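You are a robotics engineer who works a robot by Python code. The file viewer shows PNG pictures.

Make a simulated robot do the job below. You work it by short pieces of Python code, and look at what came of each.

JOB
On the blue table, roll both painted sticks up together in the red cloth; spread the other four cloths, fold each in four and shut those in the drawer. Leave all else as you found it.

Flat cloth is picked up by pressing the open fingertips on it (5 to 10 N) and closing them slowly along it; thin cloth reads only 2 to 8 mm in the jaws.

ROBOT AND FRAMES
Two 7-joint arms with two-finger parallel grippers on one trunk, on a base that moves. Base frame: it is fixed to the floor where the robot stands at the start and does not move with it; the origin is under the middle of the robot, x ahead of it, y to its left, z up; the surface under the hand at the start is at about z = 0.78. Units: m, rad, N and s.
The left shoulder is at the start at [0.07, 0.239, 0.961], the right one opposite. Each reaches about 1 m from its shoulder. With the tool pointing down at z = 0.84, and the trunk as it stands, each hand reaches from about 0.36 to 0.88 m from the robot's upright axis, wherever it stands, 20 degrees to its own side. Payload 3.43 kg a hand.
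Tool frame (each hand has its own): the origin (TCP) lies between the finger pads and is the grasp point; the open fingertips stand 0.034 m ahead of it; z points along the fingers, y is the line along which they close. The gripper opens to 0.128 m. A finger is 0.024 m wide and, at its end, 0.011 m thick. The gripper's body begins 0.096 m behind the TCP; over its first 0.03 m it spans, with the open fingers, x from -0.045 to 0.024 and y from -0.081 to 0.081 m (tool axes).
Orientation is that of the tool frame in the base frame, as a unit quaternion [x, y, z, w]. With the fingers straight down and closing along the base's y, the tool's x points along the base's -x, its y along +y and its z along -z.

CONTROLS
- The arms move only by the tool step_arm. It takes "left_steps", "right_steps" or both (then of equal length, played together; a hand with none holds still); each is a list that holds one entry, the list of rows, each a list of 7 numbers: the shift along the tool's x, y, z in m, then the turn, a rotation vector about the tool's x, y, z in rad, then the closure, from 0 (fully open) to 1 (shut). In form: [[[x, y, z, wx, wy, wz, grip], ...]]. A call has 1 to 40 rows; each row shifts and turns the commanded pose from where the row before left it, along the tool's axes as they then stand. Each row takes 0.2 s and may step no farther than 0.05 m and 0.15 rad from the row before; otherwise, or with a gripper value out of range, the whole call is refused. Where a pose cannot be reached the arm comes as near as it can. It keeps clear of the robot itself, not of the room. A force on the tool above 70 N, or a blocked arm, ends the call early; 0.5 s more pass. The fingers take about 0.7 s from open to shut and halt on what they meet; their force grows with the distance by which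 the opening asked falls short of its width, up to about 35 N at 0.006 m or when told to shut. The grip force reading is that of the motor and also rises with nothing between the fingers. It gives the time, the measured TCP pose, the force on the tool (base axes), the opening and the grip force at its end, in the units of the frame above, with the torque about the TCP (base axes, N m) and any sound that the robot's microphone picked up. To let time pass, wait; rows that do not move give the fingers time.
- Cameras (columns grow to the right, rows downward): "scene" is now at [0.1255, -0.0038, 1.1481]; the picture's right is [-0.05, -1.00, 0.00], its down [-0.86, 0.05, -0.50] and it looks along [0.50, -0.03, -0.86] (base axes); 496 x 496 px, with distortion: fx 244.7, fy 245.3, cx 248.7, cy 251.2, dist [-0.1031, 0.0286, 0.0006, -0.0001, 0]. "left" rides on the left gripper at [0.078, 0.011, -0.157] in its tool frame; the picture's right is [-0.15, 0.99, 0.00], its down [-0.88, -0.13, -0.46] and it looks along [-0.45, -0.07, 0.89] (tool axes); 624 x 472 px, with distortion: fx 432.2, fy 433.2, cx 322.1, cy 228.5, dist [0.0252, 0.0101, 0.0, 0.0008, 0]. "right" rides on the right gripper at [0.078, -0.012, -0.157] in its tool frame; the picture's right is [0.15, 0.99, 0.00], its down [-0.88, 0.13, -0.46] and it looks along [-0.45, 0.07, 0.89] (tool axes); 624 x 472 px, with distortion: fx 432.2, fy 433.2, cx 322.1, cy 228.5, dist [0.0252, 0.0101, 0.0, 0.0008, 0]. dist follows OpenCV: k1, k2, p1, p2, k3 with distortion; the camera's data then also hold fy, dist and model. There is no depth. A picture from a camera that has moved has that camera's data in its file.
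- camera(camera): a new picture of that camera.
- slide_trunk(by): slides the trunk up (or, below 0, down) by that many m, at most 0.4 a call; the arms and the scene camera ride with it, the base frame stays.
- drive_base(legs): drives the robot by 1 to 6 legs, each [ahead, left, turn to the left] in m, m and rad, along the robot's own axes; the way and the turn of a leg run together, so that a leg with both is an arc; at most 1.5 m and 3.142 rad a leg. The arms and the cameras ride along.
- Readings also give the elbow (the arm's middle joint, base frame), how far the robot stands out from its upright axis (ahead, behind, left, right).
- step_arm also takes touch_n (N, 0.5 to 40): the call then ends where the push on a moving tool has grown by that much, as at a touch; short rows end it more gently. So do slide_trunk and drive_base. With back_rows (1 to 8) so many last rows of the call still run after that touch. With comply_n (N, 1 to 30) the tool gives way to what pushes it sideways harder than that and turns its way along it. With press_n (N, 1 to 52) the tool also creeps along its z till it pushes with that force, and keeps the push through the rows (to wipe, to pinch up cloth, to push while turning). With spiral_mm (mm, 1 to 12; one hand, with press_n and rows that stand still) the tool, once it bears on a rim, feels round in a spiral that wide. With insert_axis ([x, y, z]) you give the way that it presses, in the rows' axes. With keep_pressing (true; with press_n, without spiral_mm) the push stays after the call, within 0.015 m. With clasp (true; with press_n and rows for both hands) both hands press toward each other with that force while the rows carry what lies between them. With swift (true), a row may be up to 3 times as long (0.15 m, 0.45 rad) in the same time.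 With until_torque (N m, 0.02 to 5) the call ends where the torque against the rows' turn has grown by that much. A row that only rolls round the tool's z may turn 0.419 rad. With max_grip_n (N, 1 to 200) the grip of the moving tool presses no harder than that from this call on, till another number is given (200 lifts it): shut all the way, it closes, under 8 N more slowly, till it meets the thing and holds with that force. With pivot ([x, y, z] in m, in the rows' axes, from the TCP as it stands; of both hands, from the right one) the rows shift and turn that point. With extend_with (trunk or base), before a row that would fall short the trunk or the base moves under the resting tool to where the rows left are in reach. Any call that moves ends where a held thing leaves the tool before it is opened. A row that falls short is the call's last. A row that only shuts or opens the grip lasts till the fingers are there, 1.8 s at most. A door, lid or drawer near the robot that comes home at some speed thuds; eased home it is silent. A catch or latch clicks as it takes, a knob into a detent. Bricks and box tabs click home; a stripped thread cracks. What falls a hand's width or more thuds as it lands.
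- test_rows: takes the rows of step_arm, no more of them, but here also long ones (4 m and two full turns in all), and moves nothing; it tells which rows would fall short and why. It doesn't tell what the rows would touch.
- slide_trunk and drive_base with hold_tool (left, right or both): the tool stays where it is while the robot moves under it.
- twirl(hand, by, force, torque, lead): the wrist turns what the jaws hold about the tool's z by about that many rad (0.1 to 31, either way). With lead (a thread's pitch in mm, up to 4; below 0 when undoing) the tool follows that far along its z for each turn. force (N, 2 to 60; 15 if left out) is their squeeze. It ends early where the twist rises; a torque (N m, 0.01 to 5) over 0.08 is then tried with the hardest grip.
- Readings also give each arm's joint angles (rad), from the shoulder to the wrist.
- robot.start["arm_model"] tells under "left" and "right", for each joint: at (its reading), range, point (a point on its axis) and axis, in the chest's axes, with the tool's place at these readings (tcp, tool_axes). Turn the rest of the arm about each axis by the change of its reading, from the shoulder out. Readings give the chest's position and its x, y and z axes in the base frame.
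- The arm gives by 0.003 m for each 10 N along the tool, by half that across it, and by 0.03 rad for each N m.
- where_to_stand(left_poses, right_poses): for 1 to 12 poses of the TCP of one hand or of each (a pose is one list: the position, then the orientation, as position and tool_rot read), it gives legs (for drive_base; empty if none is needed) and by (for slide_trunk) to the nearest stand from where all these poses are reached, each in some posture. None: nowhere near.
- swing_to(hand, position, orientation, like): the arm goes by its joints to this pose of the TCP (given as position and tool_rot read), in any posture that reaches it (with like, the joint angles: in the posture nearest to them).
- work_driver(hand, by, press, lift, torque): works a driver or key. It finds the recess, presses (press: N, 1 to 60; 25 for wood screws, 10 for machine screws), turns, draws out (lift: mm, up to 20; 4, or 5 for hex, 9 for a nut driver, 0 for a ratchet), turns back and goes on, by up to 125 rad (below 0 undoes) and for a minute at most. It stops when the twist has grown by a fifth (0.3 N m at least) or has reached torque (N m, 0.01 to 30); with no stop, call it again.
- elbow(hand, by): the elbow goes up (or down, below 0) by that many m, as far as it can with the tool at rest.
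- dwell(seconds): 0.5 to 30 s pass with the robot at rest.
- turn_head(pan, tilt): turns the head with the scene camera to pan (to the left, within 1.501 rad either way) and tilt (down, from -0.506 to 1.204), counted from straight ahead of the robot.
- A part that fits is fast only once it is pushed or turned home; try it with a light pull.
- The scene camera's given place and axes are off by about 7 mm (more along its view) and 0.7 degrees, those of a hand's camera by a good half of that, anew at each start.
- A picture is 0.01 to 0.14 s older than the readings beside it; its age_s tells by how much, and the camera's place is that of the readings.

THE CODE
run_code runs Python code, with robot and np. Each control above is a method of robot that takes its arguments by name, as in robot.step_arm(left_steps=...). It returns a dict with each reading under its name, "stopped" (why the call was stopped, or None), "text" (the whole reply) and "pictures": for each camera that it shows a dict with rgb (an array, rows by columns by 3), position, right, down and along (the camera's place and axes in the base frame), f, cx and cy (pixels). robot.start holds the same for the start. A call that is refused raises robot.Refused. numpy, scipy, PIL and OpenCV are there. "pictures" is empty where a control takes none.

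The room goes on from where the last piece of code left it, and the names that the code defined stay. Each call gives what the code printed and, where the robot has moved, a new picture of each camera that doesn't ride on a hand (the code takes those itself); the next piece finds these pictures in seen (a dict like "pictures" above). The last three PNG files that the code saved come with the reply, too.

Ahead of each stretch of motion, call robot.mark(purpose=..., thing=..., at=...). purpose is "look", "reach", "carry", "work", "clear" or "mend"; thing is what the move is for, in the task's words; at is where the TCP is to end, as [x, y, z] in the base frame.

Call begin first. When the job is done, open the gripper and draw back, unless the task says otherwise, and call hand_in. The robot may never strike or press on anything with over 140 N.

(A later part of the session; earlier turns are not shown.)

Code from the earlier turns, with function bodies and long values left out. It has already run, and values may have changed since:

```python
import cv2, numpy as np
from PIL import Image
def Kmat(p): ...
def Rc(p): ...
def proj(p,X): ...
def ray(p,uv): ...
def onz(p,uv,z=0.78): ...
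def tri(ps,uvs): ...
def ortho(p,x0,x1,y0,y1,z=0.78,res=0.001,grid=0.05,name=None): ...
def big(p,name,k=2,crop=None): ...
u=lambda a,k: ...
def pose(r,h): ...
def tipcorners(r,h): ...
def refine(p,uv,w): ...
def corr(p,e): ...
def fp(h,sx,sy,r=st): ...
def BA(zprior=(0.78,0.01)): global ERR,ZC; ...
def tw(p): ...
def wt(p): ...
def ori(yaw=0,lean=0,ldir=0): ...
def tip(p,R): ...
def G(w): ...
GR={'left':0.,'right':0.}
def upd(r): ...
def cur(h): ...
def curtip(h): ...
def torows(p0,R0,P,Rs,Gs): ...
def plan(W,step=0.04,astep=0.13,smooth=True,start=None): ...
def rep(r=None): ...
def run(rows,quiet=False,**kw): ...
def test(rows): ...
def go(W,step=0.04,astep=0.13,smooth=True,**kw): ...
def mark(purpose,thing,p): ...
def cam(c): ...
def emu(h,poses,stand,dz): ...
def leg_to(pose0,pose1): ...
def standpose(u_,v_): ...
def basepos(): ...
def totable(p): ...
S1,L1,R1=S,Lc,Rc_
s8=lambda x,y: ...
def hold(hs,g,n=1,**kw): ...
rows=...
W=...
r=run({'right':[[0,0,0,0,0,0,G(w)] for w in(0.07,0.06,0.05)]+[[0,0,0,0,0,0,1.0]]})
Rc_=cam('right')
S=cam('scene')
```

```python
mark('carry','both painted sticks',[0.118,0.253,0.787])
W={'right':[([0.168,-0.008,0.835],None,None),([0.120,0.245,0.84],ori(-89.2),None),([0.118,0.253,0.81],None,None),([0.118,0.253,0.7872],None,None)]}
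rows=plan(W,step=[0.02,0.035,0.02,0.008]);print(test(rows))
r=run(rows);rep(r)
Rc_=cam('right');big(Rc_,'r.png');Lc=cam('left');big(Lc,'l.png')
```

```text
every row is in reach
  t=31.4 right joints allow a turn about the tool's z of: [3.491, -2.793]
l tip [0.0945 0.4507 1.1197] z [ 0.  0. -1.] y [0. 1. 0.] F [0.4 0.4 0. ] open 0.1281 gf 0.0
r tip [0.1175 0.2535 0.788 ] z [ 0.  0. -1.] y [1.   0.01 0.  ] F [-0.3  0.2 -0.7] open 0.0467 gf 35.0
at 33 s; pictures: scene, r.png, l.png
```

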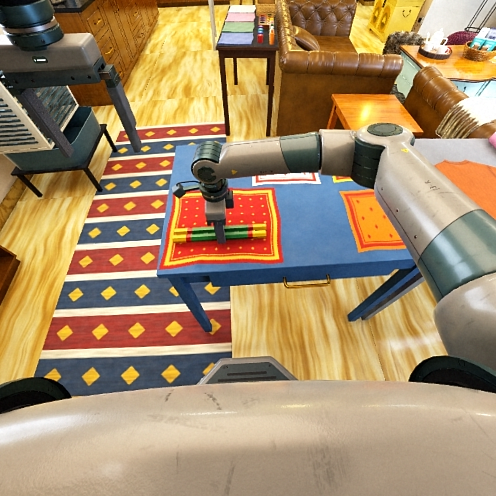

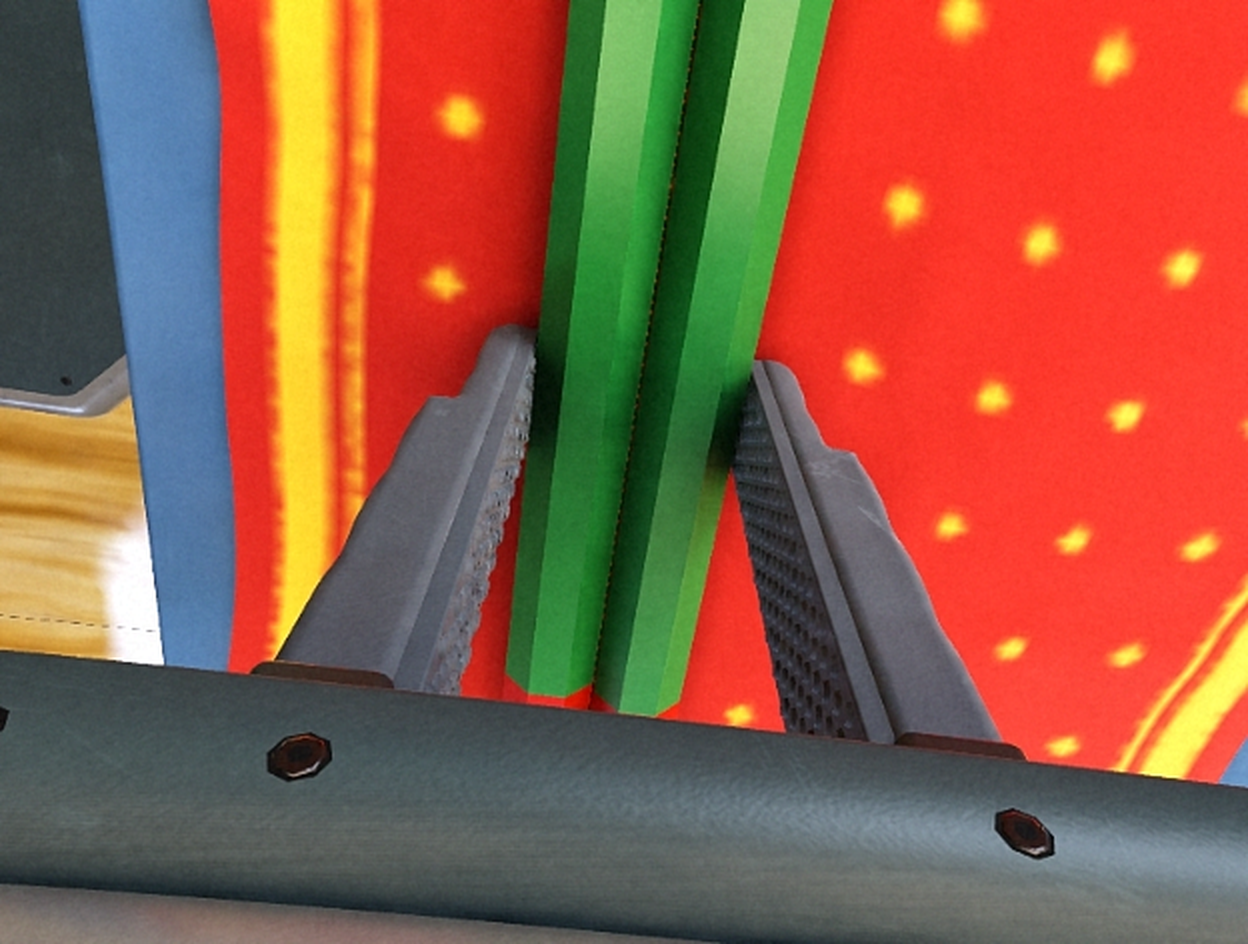

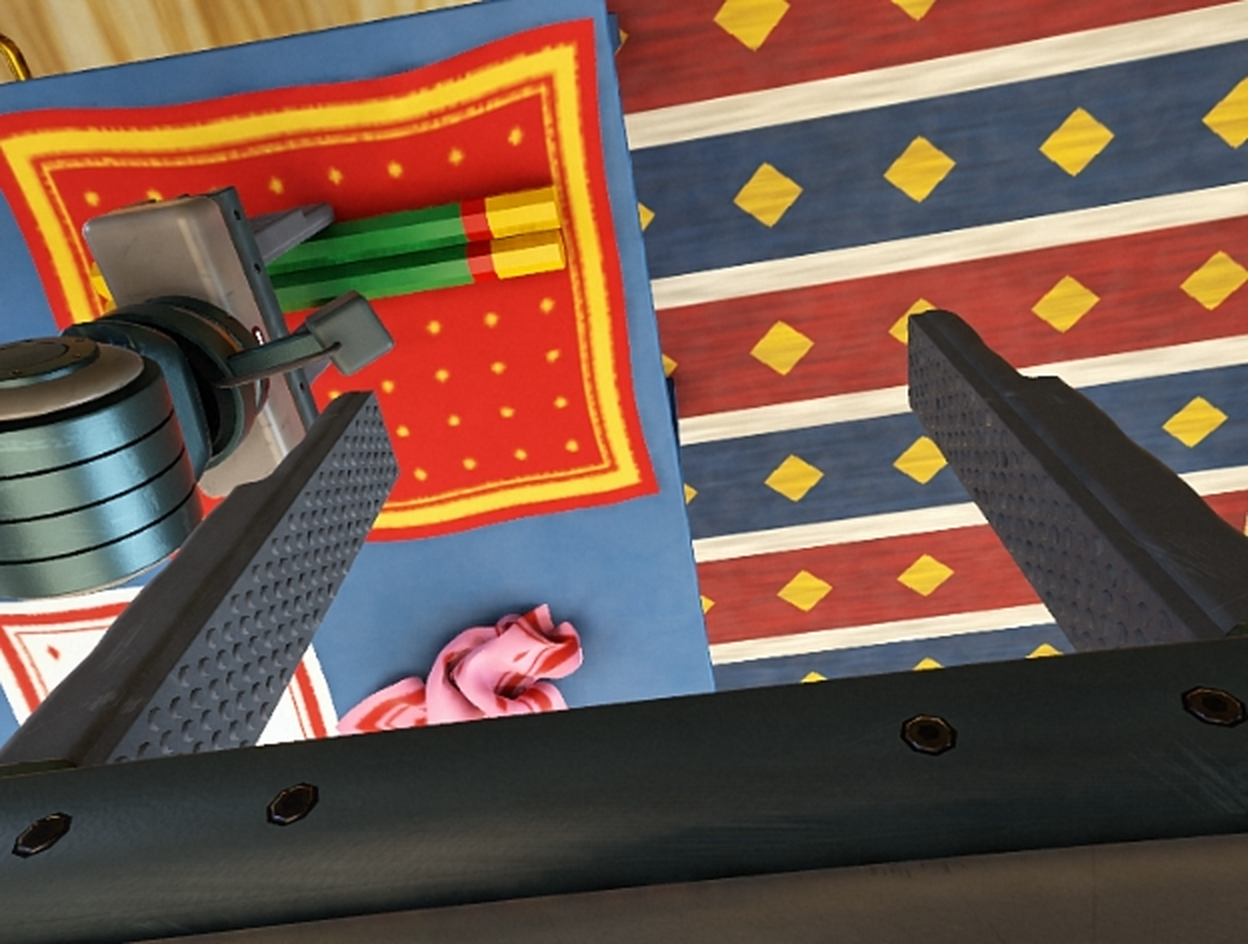

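```python
def edge_u(p,v,u0,u1,test_):
    us=np.linspace(u0,u1,200);uv=proj(p,np.c_[us,np.full(200,v),np.full(200,0.78)]).astype(np.float32)
    c=cv2.remap(np.ascontiguousarray(p['rgb']),uv[:,0][None],uv[:,1][None],cv2.INTER_LINEAR)[0].astype(int)
    k=np.where(test_(c))[0];return round(float(us[k[0]]),4) if len(k) else None
isred=lambda c:(c[:,0]>c[:,2]+40)&(c[:,0]>c[:,1]+60)
for v_ in(0.09,0.128,0.2,0.253,0.3,0.378,0.42): print(v_,edge_u(L1,v_,0.002,0.06,isred),edge_u(R1,v_,0.002,0.06,isred),'far',edge_u(L1,v_,0.36,0.28,isred),edge_u(R1,v_,0.36,0.28,isred))
r=go({'right':[([0.118,0.253,0.7858],None,None)]},smooth=False);rep(r)
mark('clear','both painted sticks',[0.118,0.253,0.83])
r=hold(['right'],G(0.058));rep(r)
```

```text
0.09 0.0221 0.0137 far None 0.3584
0.128 0.0134 0.0148 far None 0.36
0.2 0.0204 0.0215 far None 0.3198
0.253 0.0201 0.0212 far 0.3226 0.3246
0.3 0.0227 0.0239 far 0.3194 None
0.378 0.0142 None far 0.3158 None
0.42 0.0105 None far 0.3118 0.2876
  t=35.9 right joints allow a turn about the tool's z of: [3.491, -2.793]
l tip [0.0944 0.4507 1.1198] z [ 0.  0. -1.] y [0. 1. 0.] F [ 0.   0.4 -0.2] open 0.1281 gf 0.0
r tip [0.1178 0.2524 0.7862] z [ 0.  0. -1.] y [1.   0.01 0.  ] F [0.  0.3 0.1] open 0.0467 gf 34.3
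  t=36.7 right joints allow a turn about the tool's z of: [3.491, -2.793]
l tip [0.0944 0.4507 1.1197] z [ 0.  0. -1.] y [0. 1. 0.] F [ 0.2  0.2 -0.2] open 0.1281 gf 0.0
r tip [0.1179 0.2526 0.7863] z [ 0.  0. -1.] y [1.   0.01 0.  ] F [0.1 0.1 0.6] open 0.0577 gf 0.1
at 37 s; pictures: scene
```

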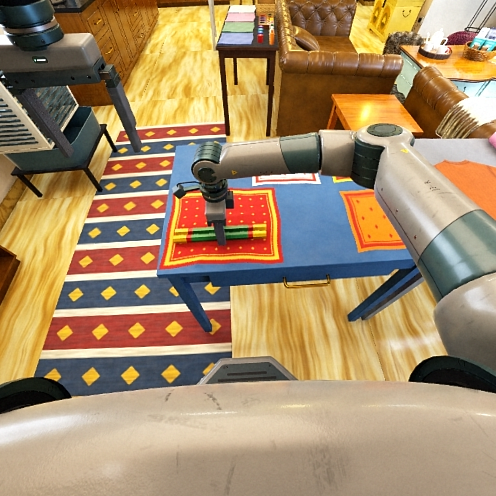

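```python
mark('reach','red cloth',[0.032,0.128,0.786])
W={'right':[([0.118,0.25,0.835],None,None),([0.034,0.13,0.83],ori(-90),G(0.036)),([0.032,0.128,0.81],None,None),([0.032,0.128,0.786],None,None)],
   'left':[([0.085,0.45,1.04],ori(-22),G(0.11)),([0.034,0.385,0.86],ori(-90),G(0.036)),([0.032,0.378,0.815],None,None),([0.032,0.378,0.786],None,None)]}
rows=plan(W,step=[0.04,0.04,0.03,0.012]);print(test(rows))
r=run(rows);rep(r)
Rc_=cam('right');big(Rc_,'r.png');Lc=cam('left');big(Lc,'l.png')
```

```text
every row is in reach
  t=41.8 left joints allow a turn about the tool's z of: [2.967, -3.316] | right joints allow a turn about the tool's z of: [3.142, -3.142]
l tip [0.0328 0.3789 0.7844] z [ 0.  0. -1.] y [1. 0. 0.] F [0.  0.1 0.5] open 0.037 gf 0.1
r tip [0.0325 0.1278 0.7858] z [-0. -0. -1.] y [ 1.  0. -0.] F [-0.1 -0.6  0.6] open 0.0368 gf 0.0
at 42 s; pictures: scene, r.png, l.png
```

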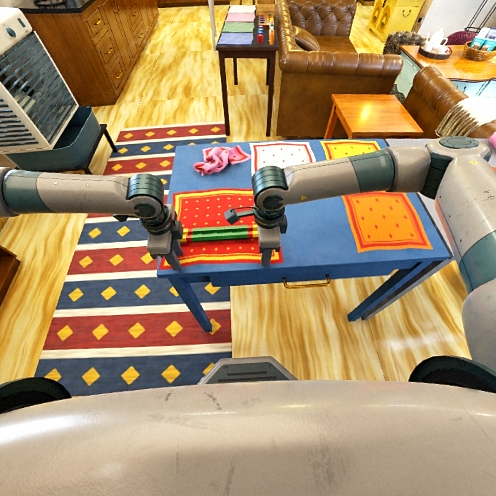

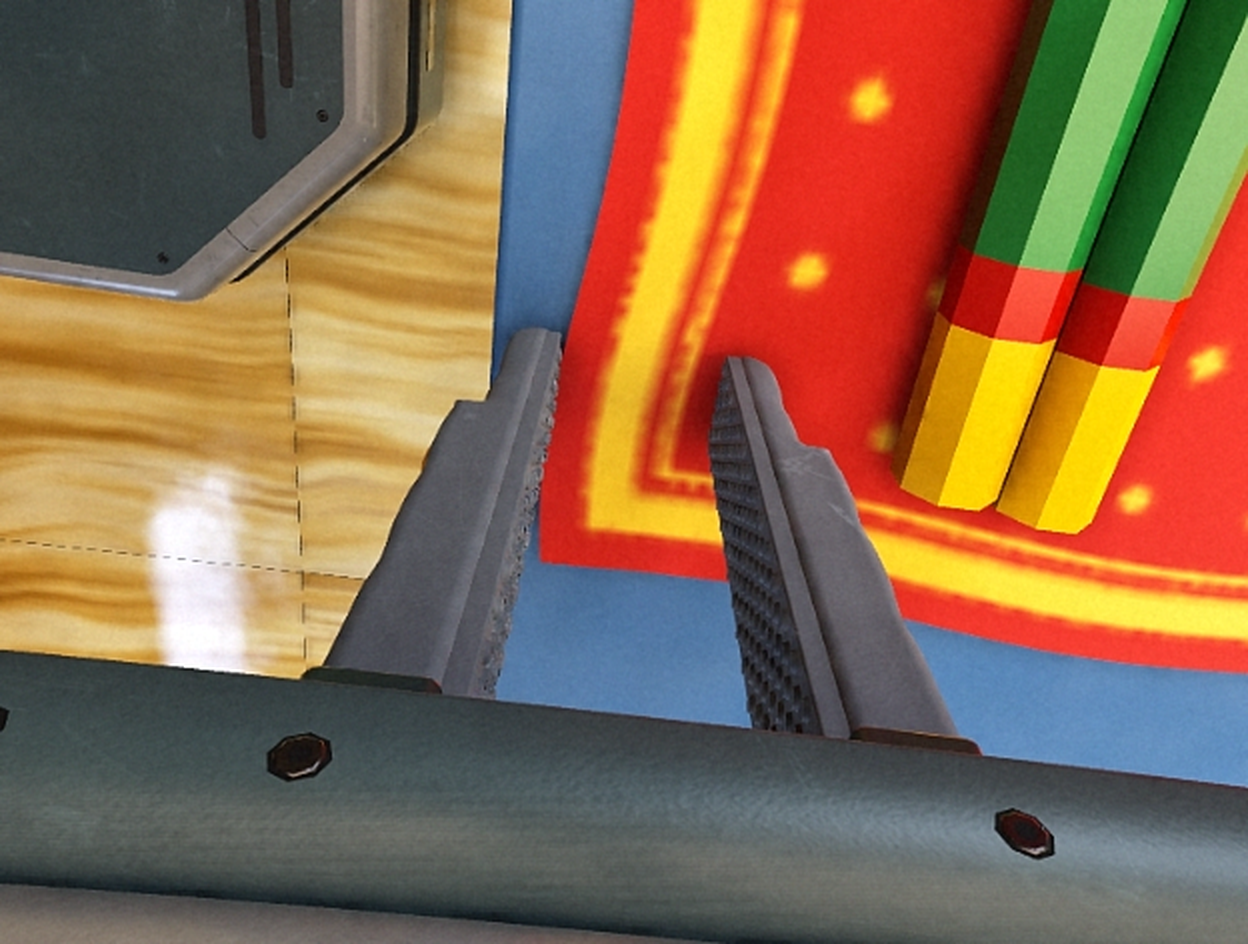

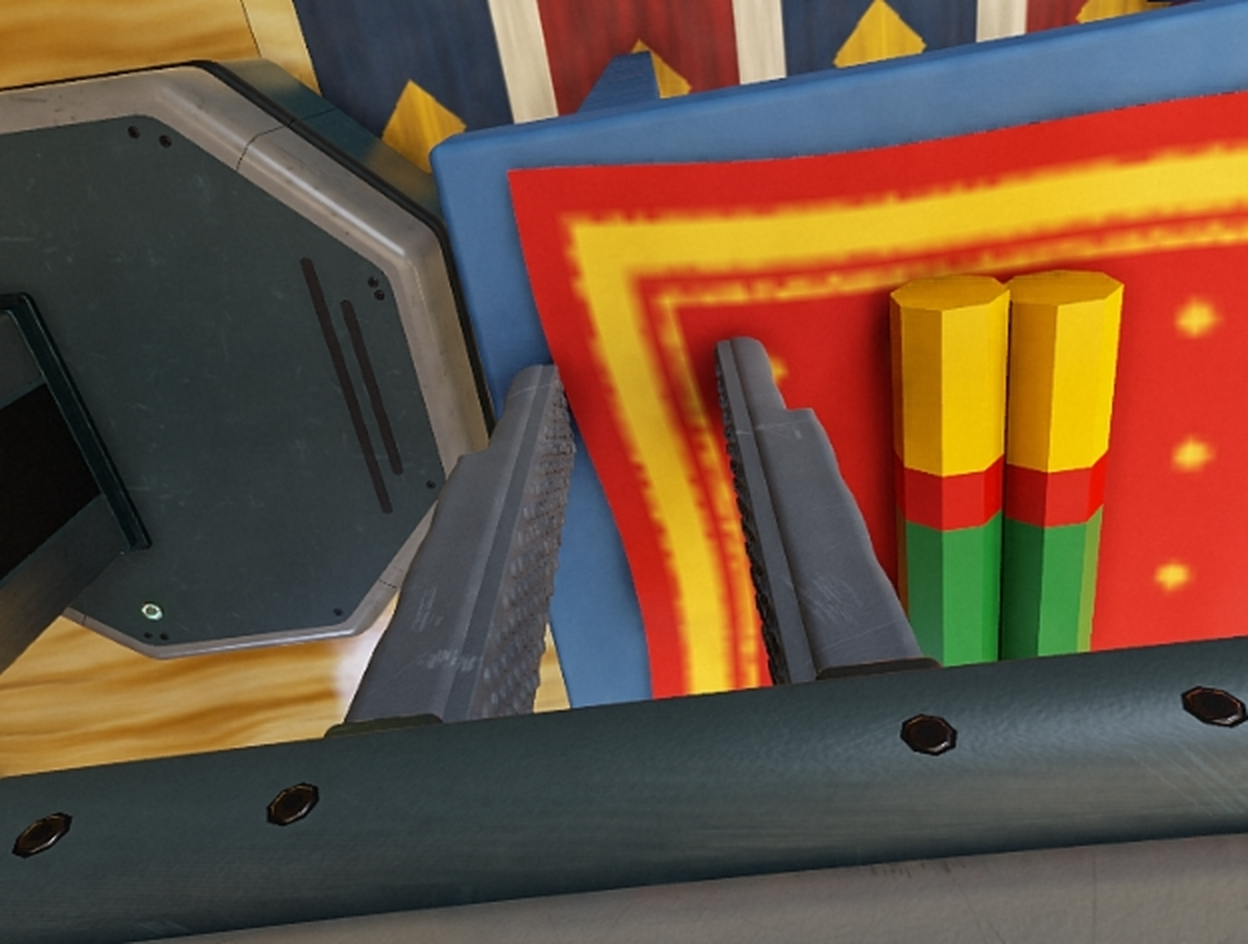

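```python
def pinch(sh,press=7,n=8,pre=5):
    """sh: {hand: shift of the TCP in table axes while the jaws close}"""
    rows={}
    for h,s in sh.items():
        p,R=cur(h);d=R.inv().apply(np.asarray(s,float))/n;g0=GR[h]
        rows[h]=[[0,0,0,0,0,0,g0]]*pre+[[float(d[0]),float(d[1]),0,0,0,0,float(g0+(1-g0)*(i+1)/n)] for i in range(n)]+[[0,0,0,0,0,0,1.0]]*2
    r=run(rows,press_n=press);rep(r);return r
def look(hs=('left','right'),scene=None):
    global Lc,Rc_,S
    Lc=cam('left');Rc_=cam('right');S=cam('scene')
    Image.fromarray(np.hstack([Lc['rgb'],Rc_['rgb']])).resize((1872,708),Image.LANCZOS).save('h.png')
    if scene: big(S,'s.png',scene[4] if len(scene)>4 else 6,scene[:4])
mark('work','red cloth',[0.049,0.128,0.78])
r=pinch({'left':[0.017,0,0],'right':[0.017,0,0]})
look()
```

```text
t=45.0 left joints allow a turn about the tool's z of: [2.967, -3.316] | right joints allow a turn about the tool's z of: [3.316, -2.967]
l tip [0.0485 0.3781 0.7816] z [ 0.  0. -1.] y [ 1. -0.  0.] F [-2.3 -0.5  7.4] open 0.0025 gf 14.0
r tip [0.0479 0.1288 0.7818] z [-0.    0.01 -1.  ] y [ 1.  0. -0.] F [-1.5 -0.2  6.5] open 0.003 gf 14.3
at 45 s; pictures: scene, h.png
```

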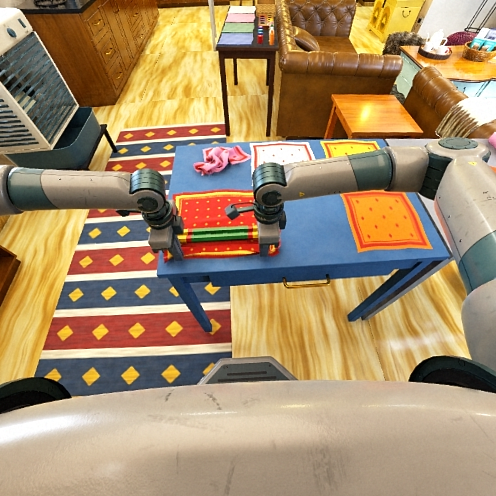

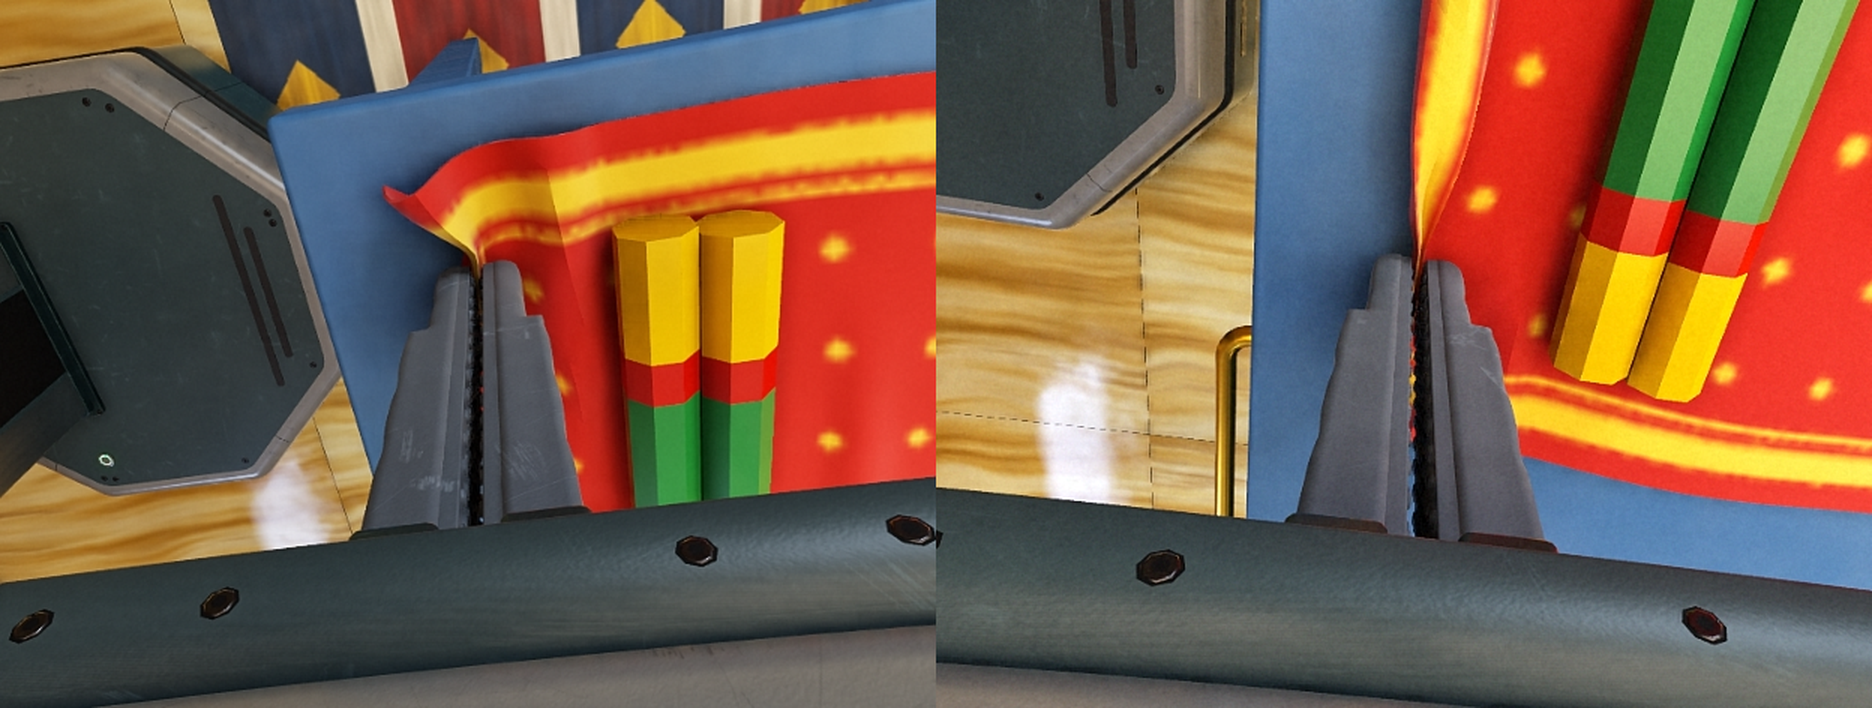

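```python
def arc2(pts,vs,yaw=-90,ldir=0):
    return {h:[([u_,vs[h],z_],ori(yaw,l_,ldir),None) for u_,z_,l_ in pts] for h in vs}
VS={'left':0.378,'right':0.128}
W=arc2([(0.052,0.800,4),(0.066,0.820,14),(0.092,0.831,29),(0.118,0.8225,42)],VS)
rows=plan(W,step=0.010,astep=0.09);print(test(rows))
mark('work','red cloth',[0.118,0.128,0.8225])
r=run(rows);rep(r);look(scene=(130,150,330,290,8))
```

```text
every row is in reach
  t=48.1 left joints allow a turn about the tool's z of: [2.094, -4.189] | right joints allow a turn about the tool's z of: [4.014, -2.269]
l tip [0.1194 0.3792 0.8198] z [-0.67 -0.   -0.74] y [ 0.74  0.01 -0.67] F [ 0.2 -1.2  0.6] open 0.0023 gf 13.7
r tip [0.1191 0.1274 0.8202] z [-0.67 -0.   -0.74] y [ 0.74 -0.01 -0.67] F [0.1 2.4 2.2] open 0.003 gf 14.6
at 48 s; pictures: scene, h.png, s.png
```

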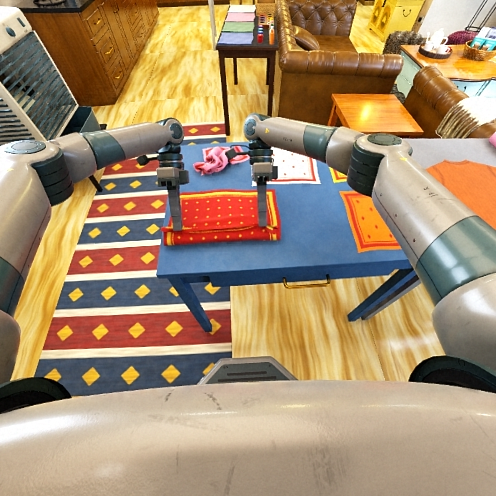

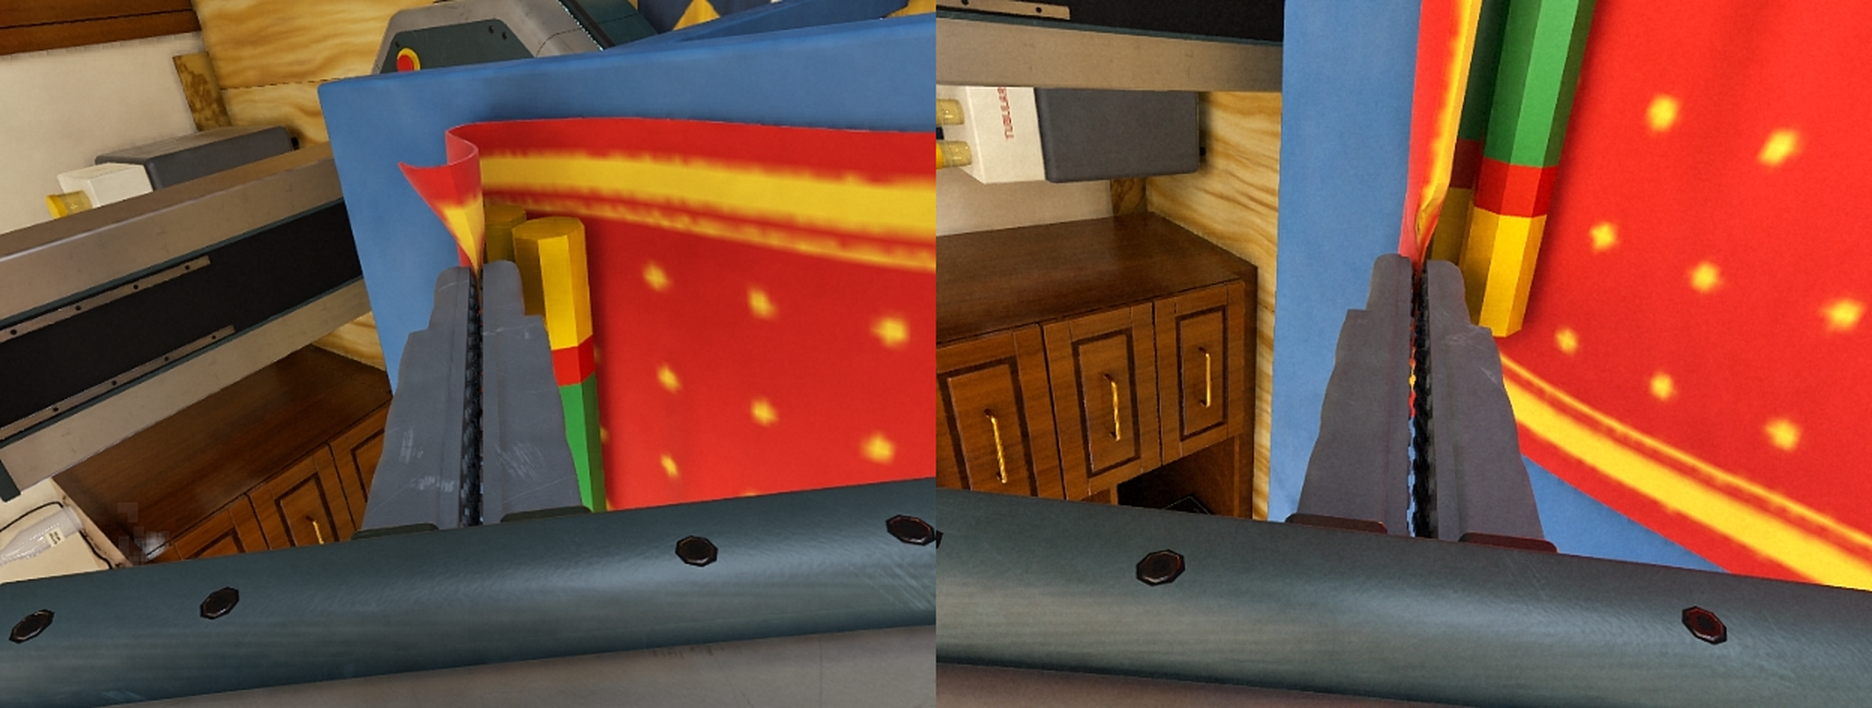

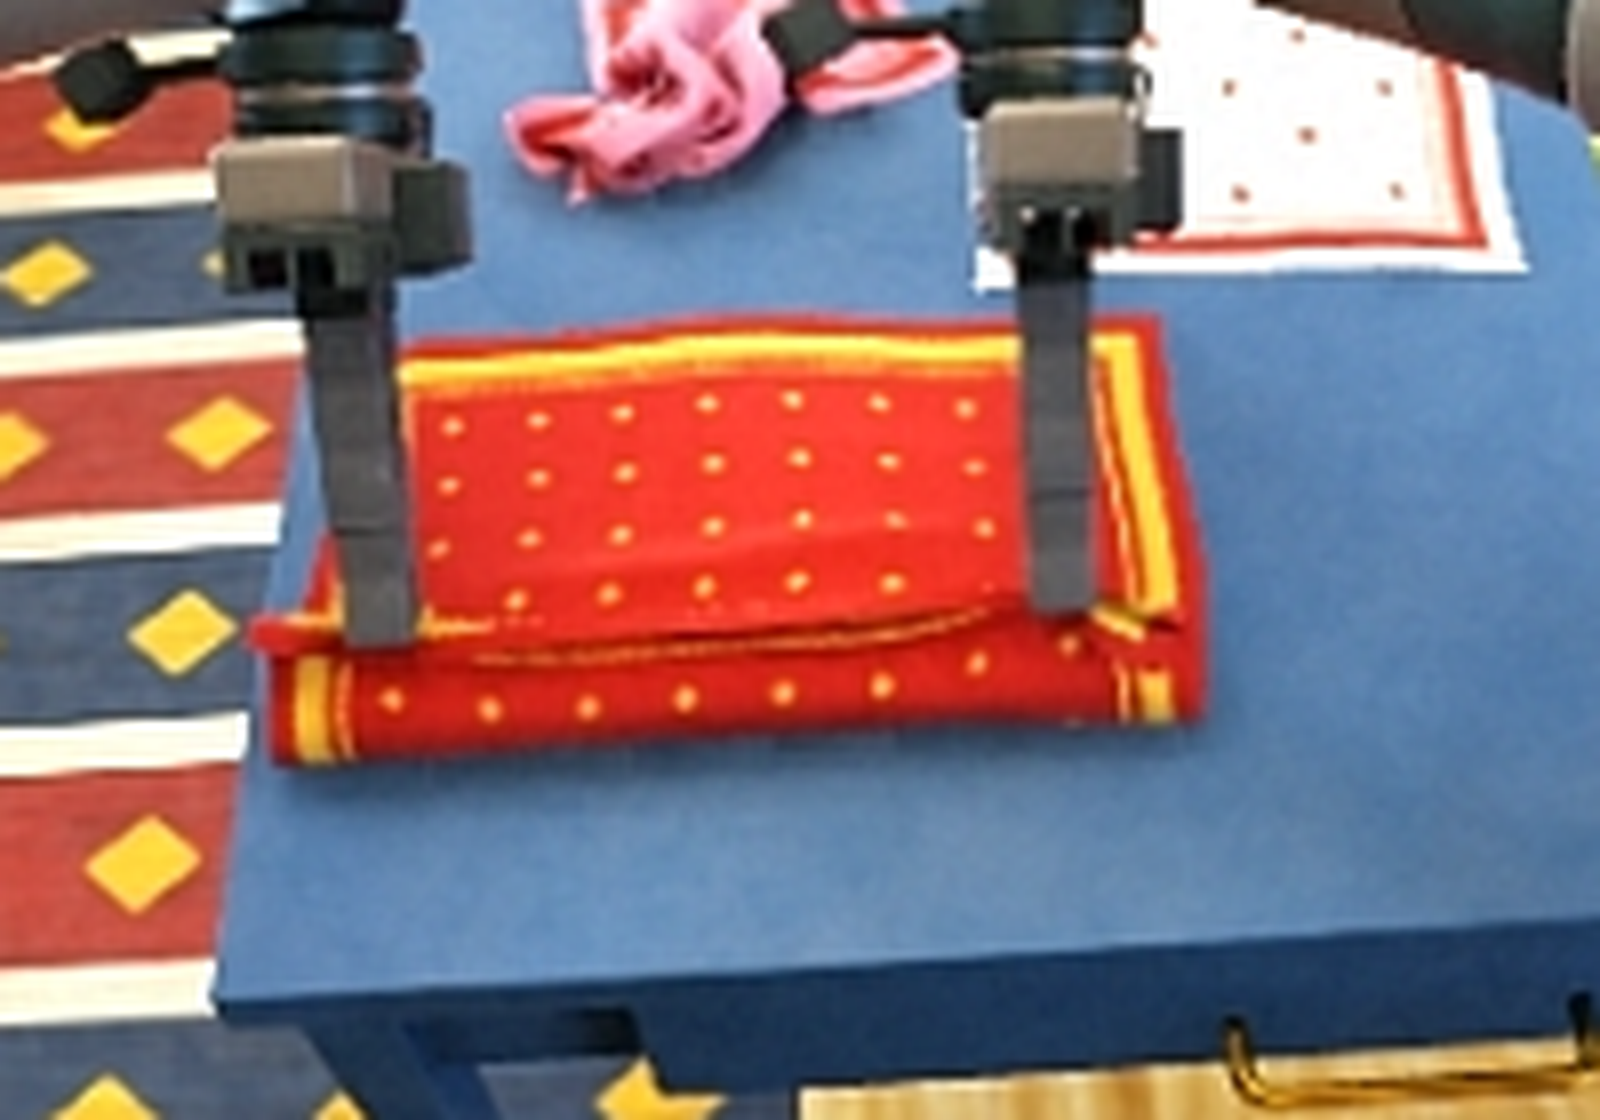

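```python
a=cv2.resize(Lc['rgb'][40:300,220:460],None,fx=4,fy=4,interpolation=cv2.INTER_CUBIC);b=cv2.resize(Rc_['rgb'][0:260,250:490],None,fx=4,fy=4,interpolation=cv2.INTER_CUBIC)
Image.fromarray(np.hstack([a,b])).save('a.png')
print(onz(Lc,[u((556,222),1.5),u((556,349),1.5)],0.806))
print(onz(Rc_,[u((1503-936,168),1.5),u((1530-936,168),1.5)],0.806))
```

```text
[[0.14159698 0.40254529 0.806     ]
 [0.13664725 0.35794834 0.806     ]]
[[0.13182113 0.16809271 0.806     ]
 [0.14058498 0.17024048 0.806     ]]
at 48 s; pictures: a.png
```

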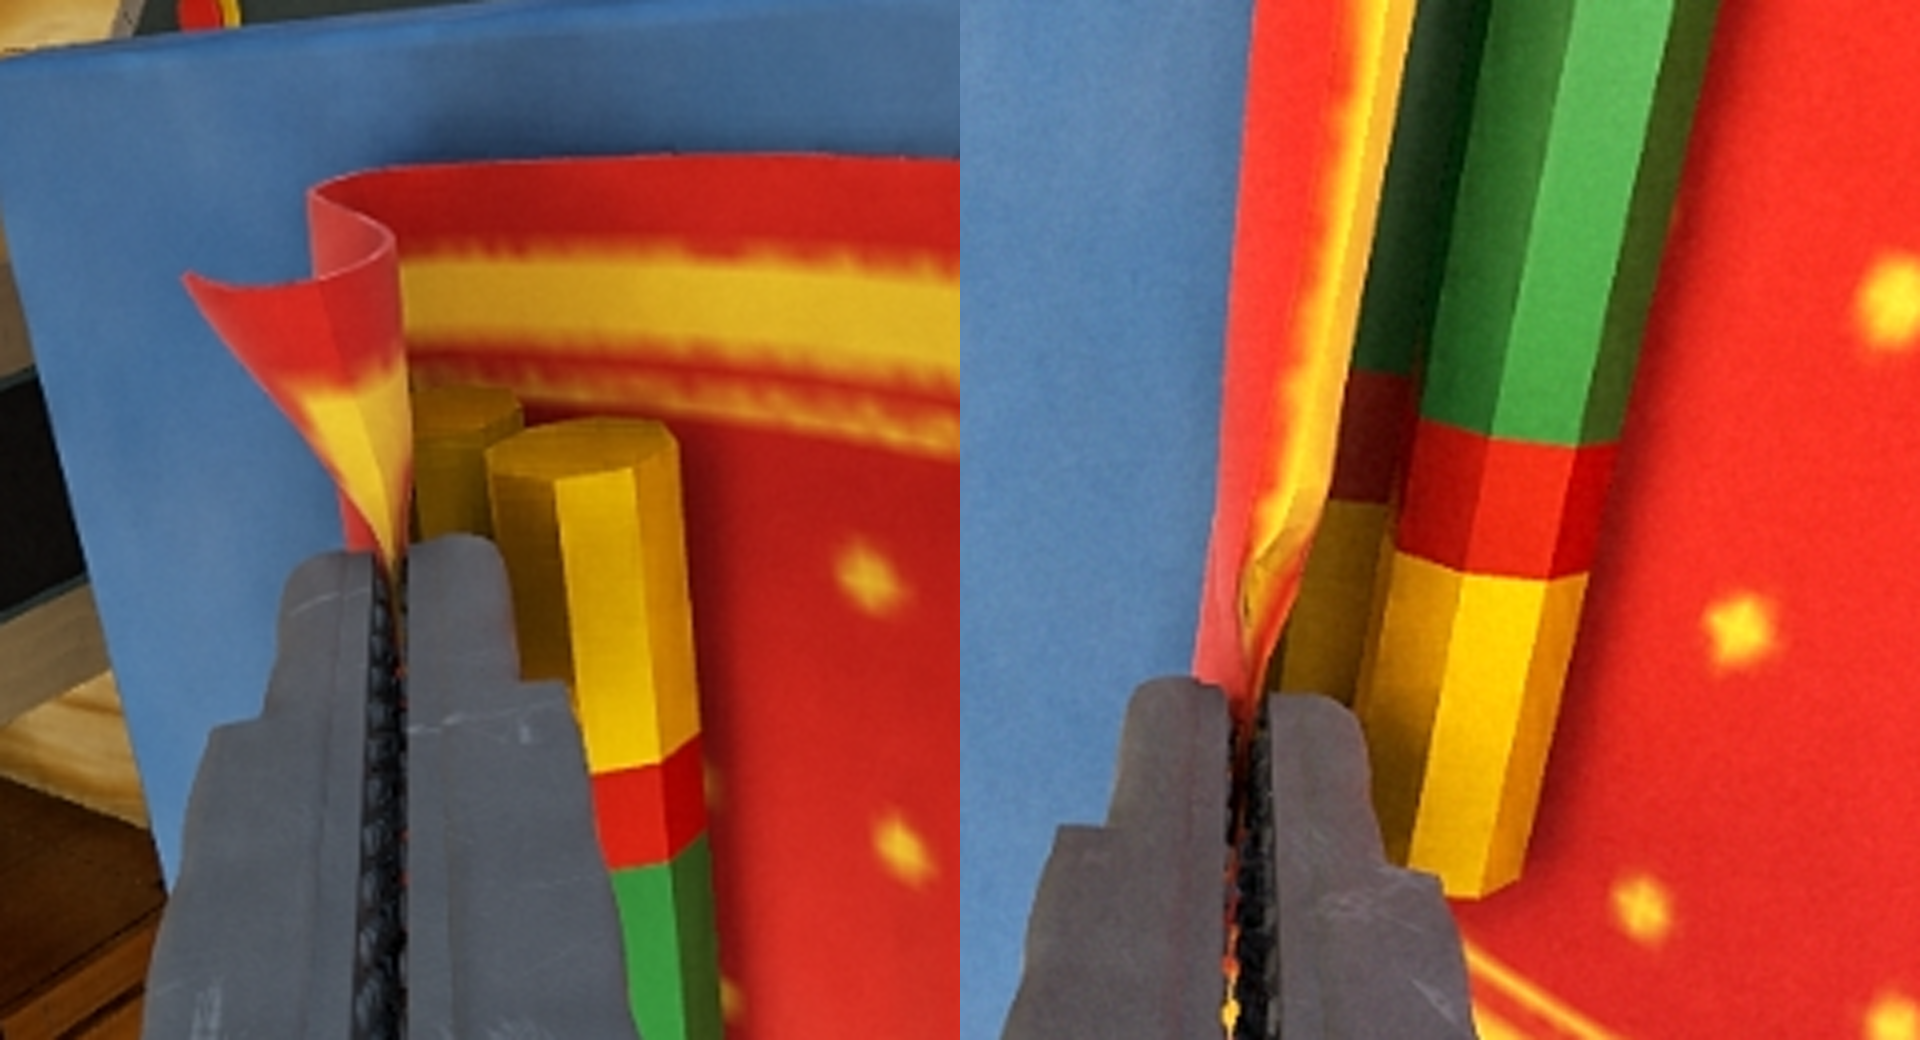

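```python
W={h:[([0.108,VS[h],0.832],None,G(0.035)),([0.135,VS[h],0.833],None,None),([0.185,VS[h],0.835],None,None),([0.24,VS[h],0.86],ori(-90,15,0),G(0.036))] for h in VS}
rows=plan(W,step=[0.005,0.012,0.015,0.03],astep=0.12);print(test(rows))
mark('clear','red cloth',[0.24,0.128,0.86])
r=run(rows);rep(r);look(scene=(130,150,330,290,8))
```

```text
right hand would fall short: row 10 (row 10: joint 6 at its end (1 is at the shoulder); short by 0.007 m and 0.017 rad; another posture of the arm reaches the last pose; with extend_with the robot looks for a place from which the rows are in reach)
  t=50.7 right hand out of reach, approached as far as the arm can: row 10 (row 10: joint 6 at its end (1 is at the shoulder); short by 0.007 m and 0.017 rad) | left joints allow a turn about the tool's z of: [1.745, -4.189] | right joints allow a turn about the tool's z of: [4.189, -1.745]
l tip [0.1842 0.3772 0.8364] z [-0.65 -0.01 -0.76] y [ 0.76  0.   -0.65] F [ 0.4 -0.7  0.1] open 0.0345 gf 0.0
r tip [0.1769 0.1277 0.8353] z [-0.66  0.   -0.75] y [ 0.75 -0.01 -0.66] F [0.2 1.7 2.2] open 0.034 gf 0.1
at 51 s; pictures: scene, h.png, s.png
```

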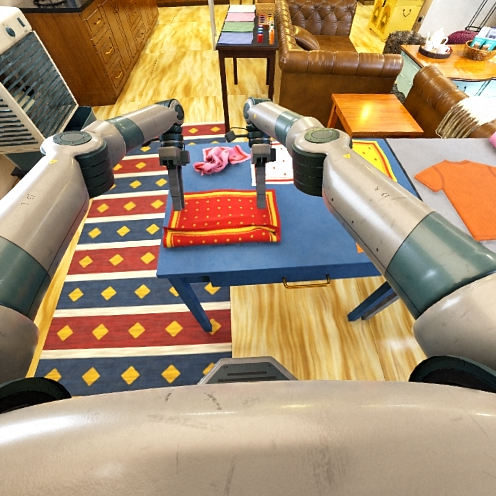

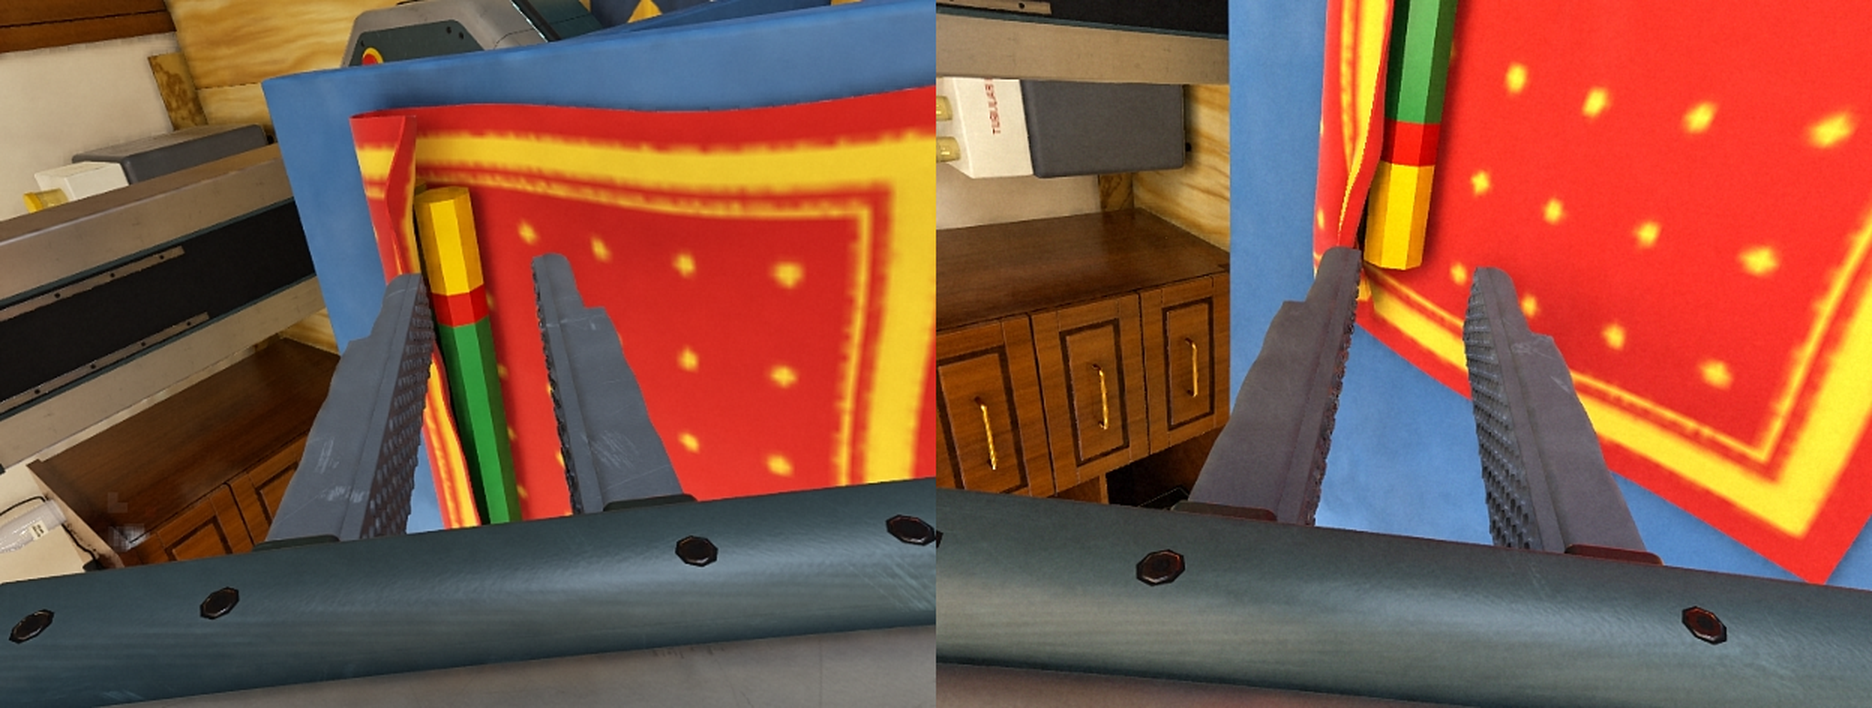

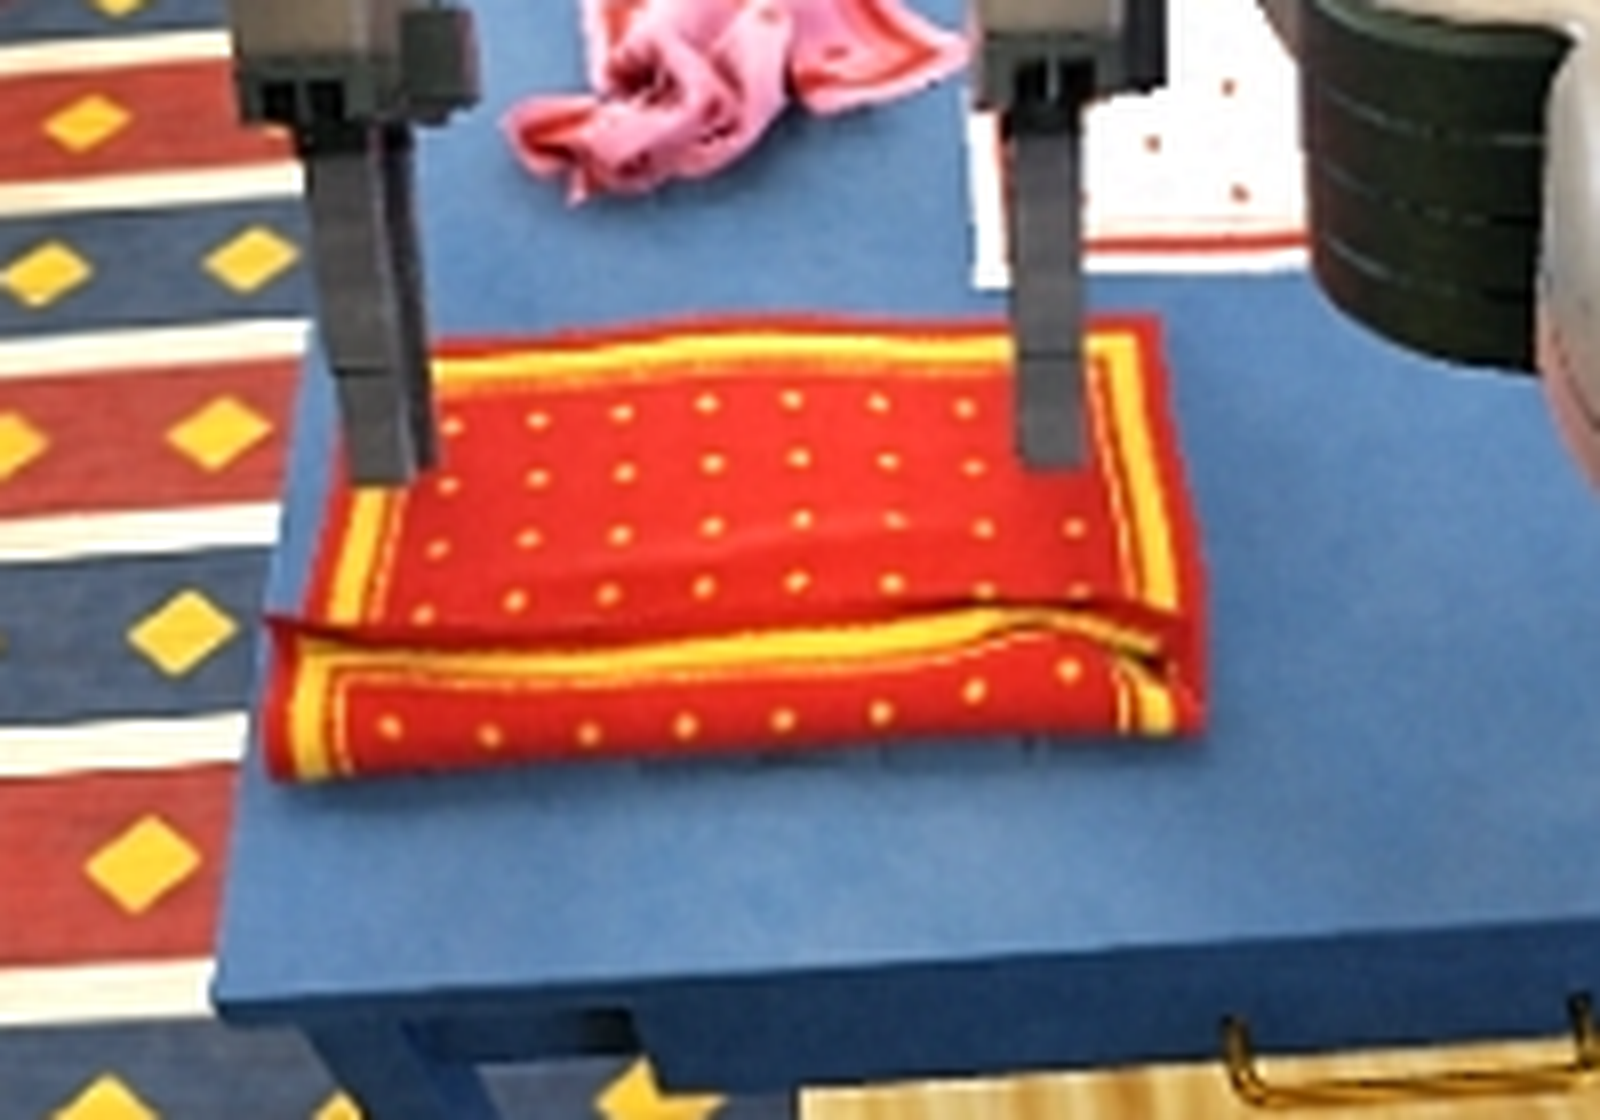

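```python
def sc(x,y,crop=(130,150),k=8): return ((x+.5)/k-.5+crop[0],(y+.5)/k-.5+crop[1])
print(tri([Lc,S],[u((404,118),1.5),sc(266,612)]))
a=cv2.resize(Lc['rgb'][40:360,200:440],None,fx=4,fy=4,interpolation=cv2.INTER_CUBIC);b=cv2.resize(Rc_['rgb'][0:320,200:440],None,fx=4,fy=4,interpolation=cv2.INTER_CUBIC)
Image.fromarray(np.hstack([a,b])).save('a.png')
def drawsec(p,im,org,k,vs,uc=0.124):
    for v_ in vs:
        for z_ in np.arange(0.78,0.861,0.01):
            for u_ in np.arange(0.08,0.161,0.01):
                q=proj(p,[u_,v_,z_])[0];cv2.circle(im,tuple(np.round((q-org+.5)*k).astype(int).tolist()),2,(0,0,0) if round(u_*100)%2 else (255,255,255),-1)
print(Lc['position'],Rc_['position'])
```

```text
(array([0.13939703, 0.42894252, 0.81462721]), [0.0008, 0.0008])
[0.31988528 0.46060348 0.97596669] [0.29244374 0.20474744 0.98257249]
at 51 s; pictures: a.png
```

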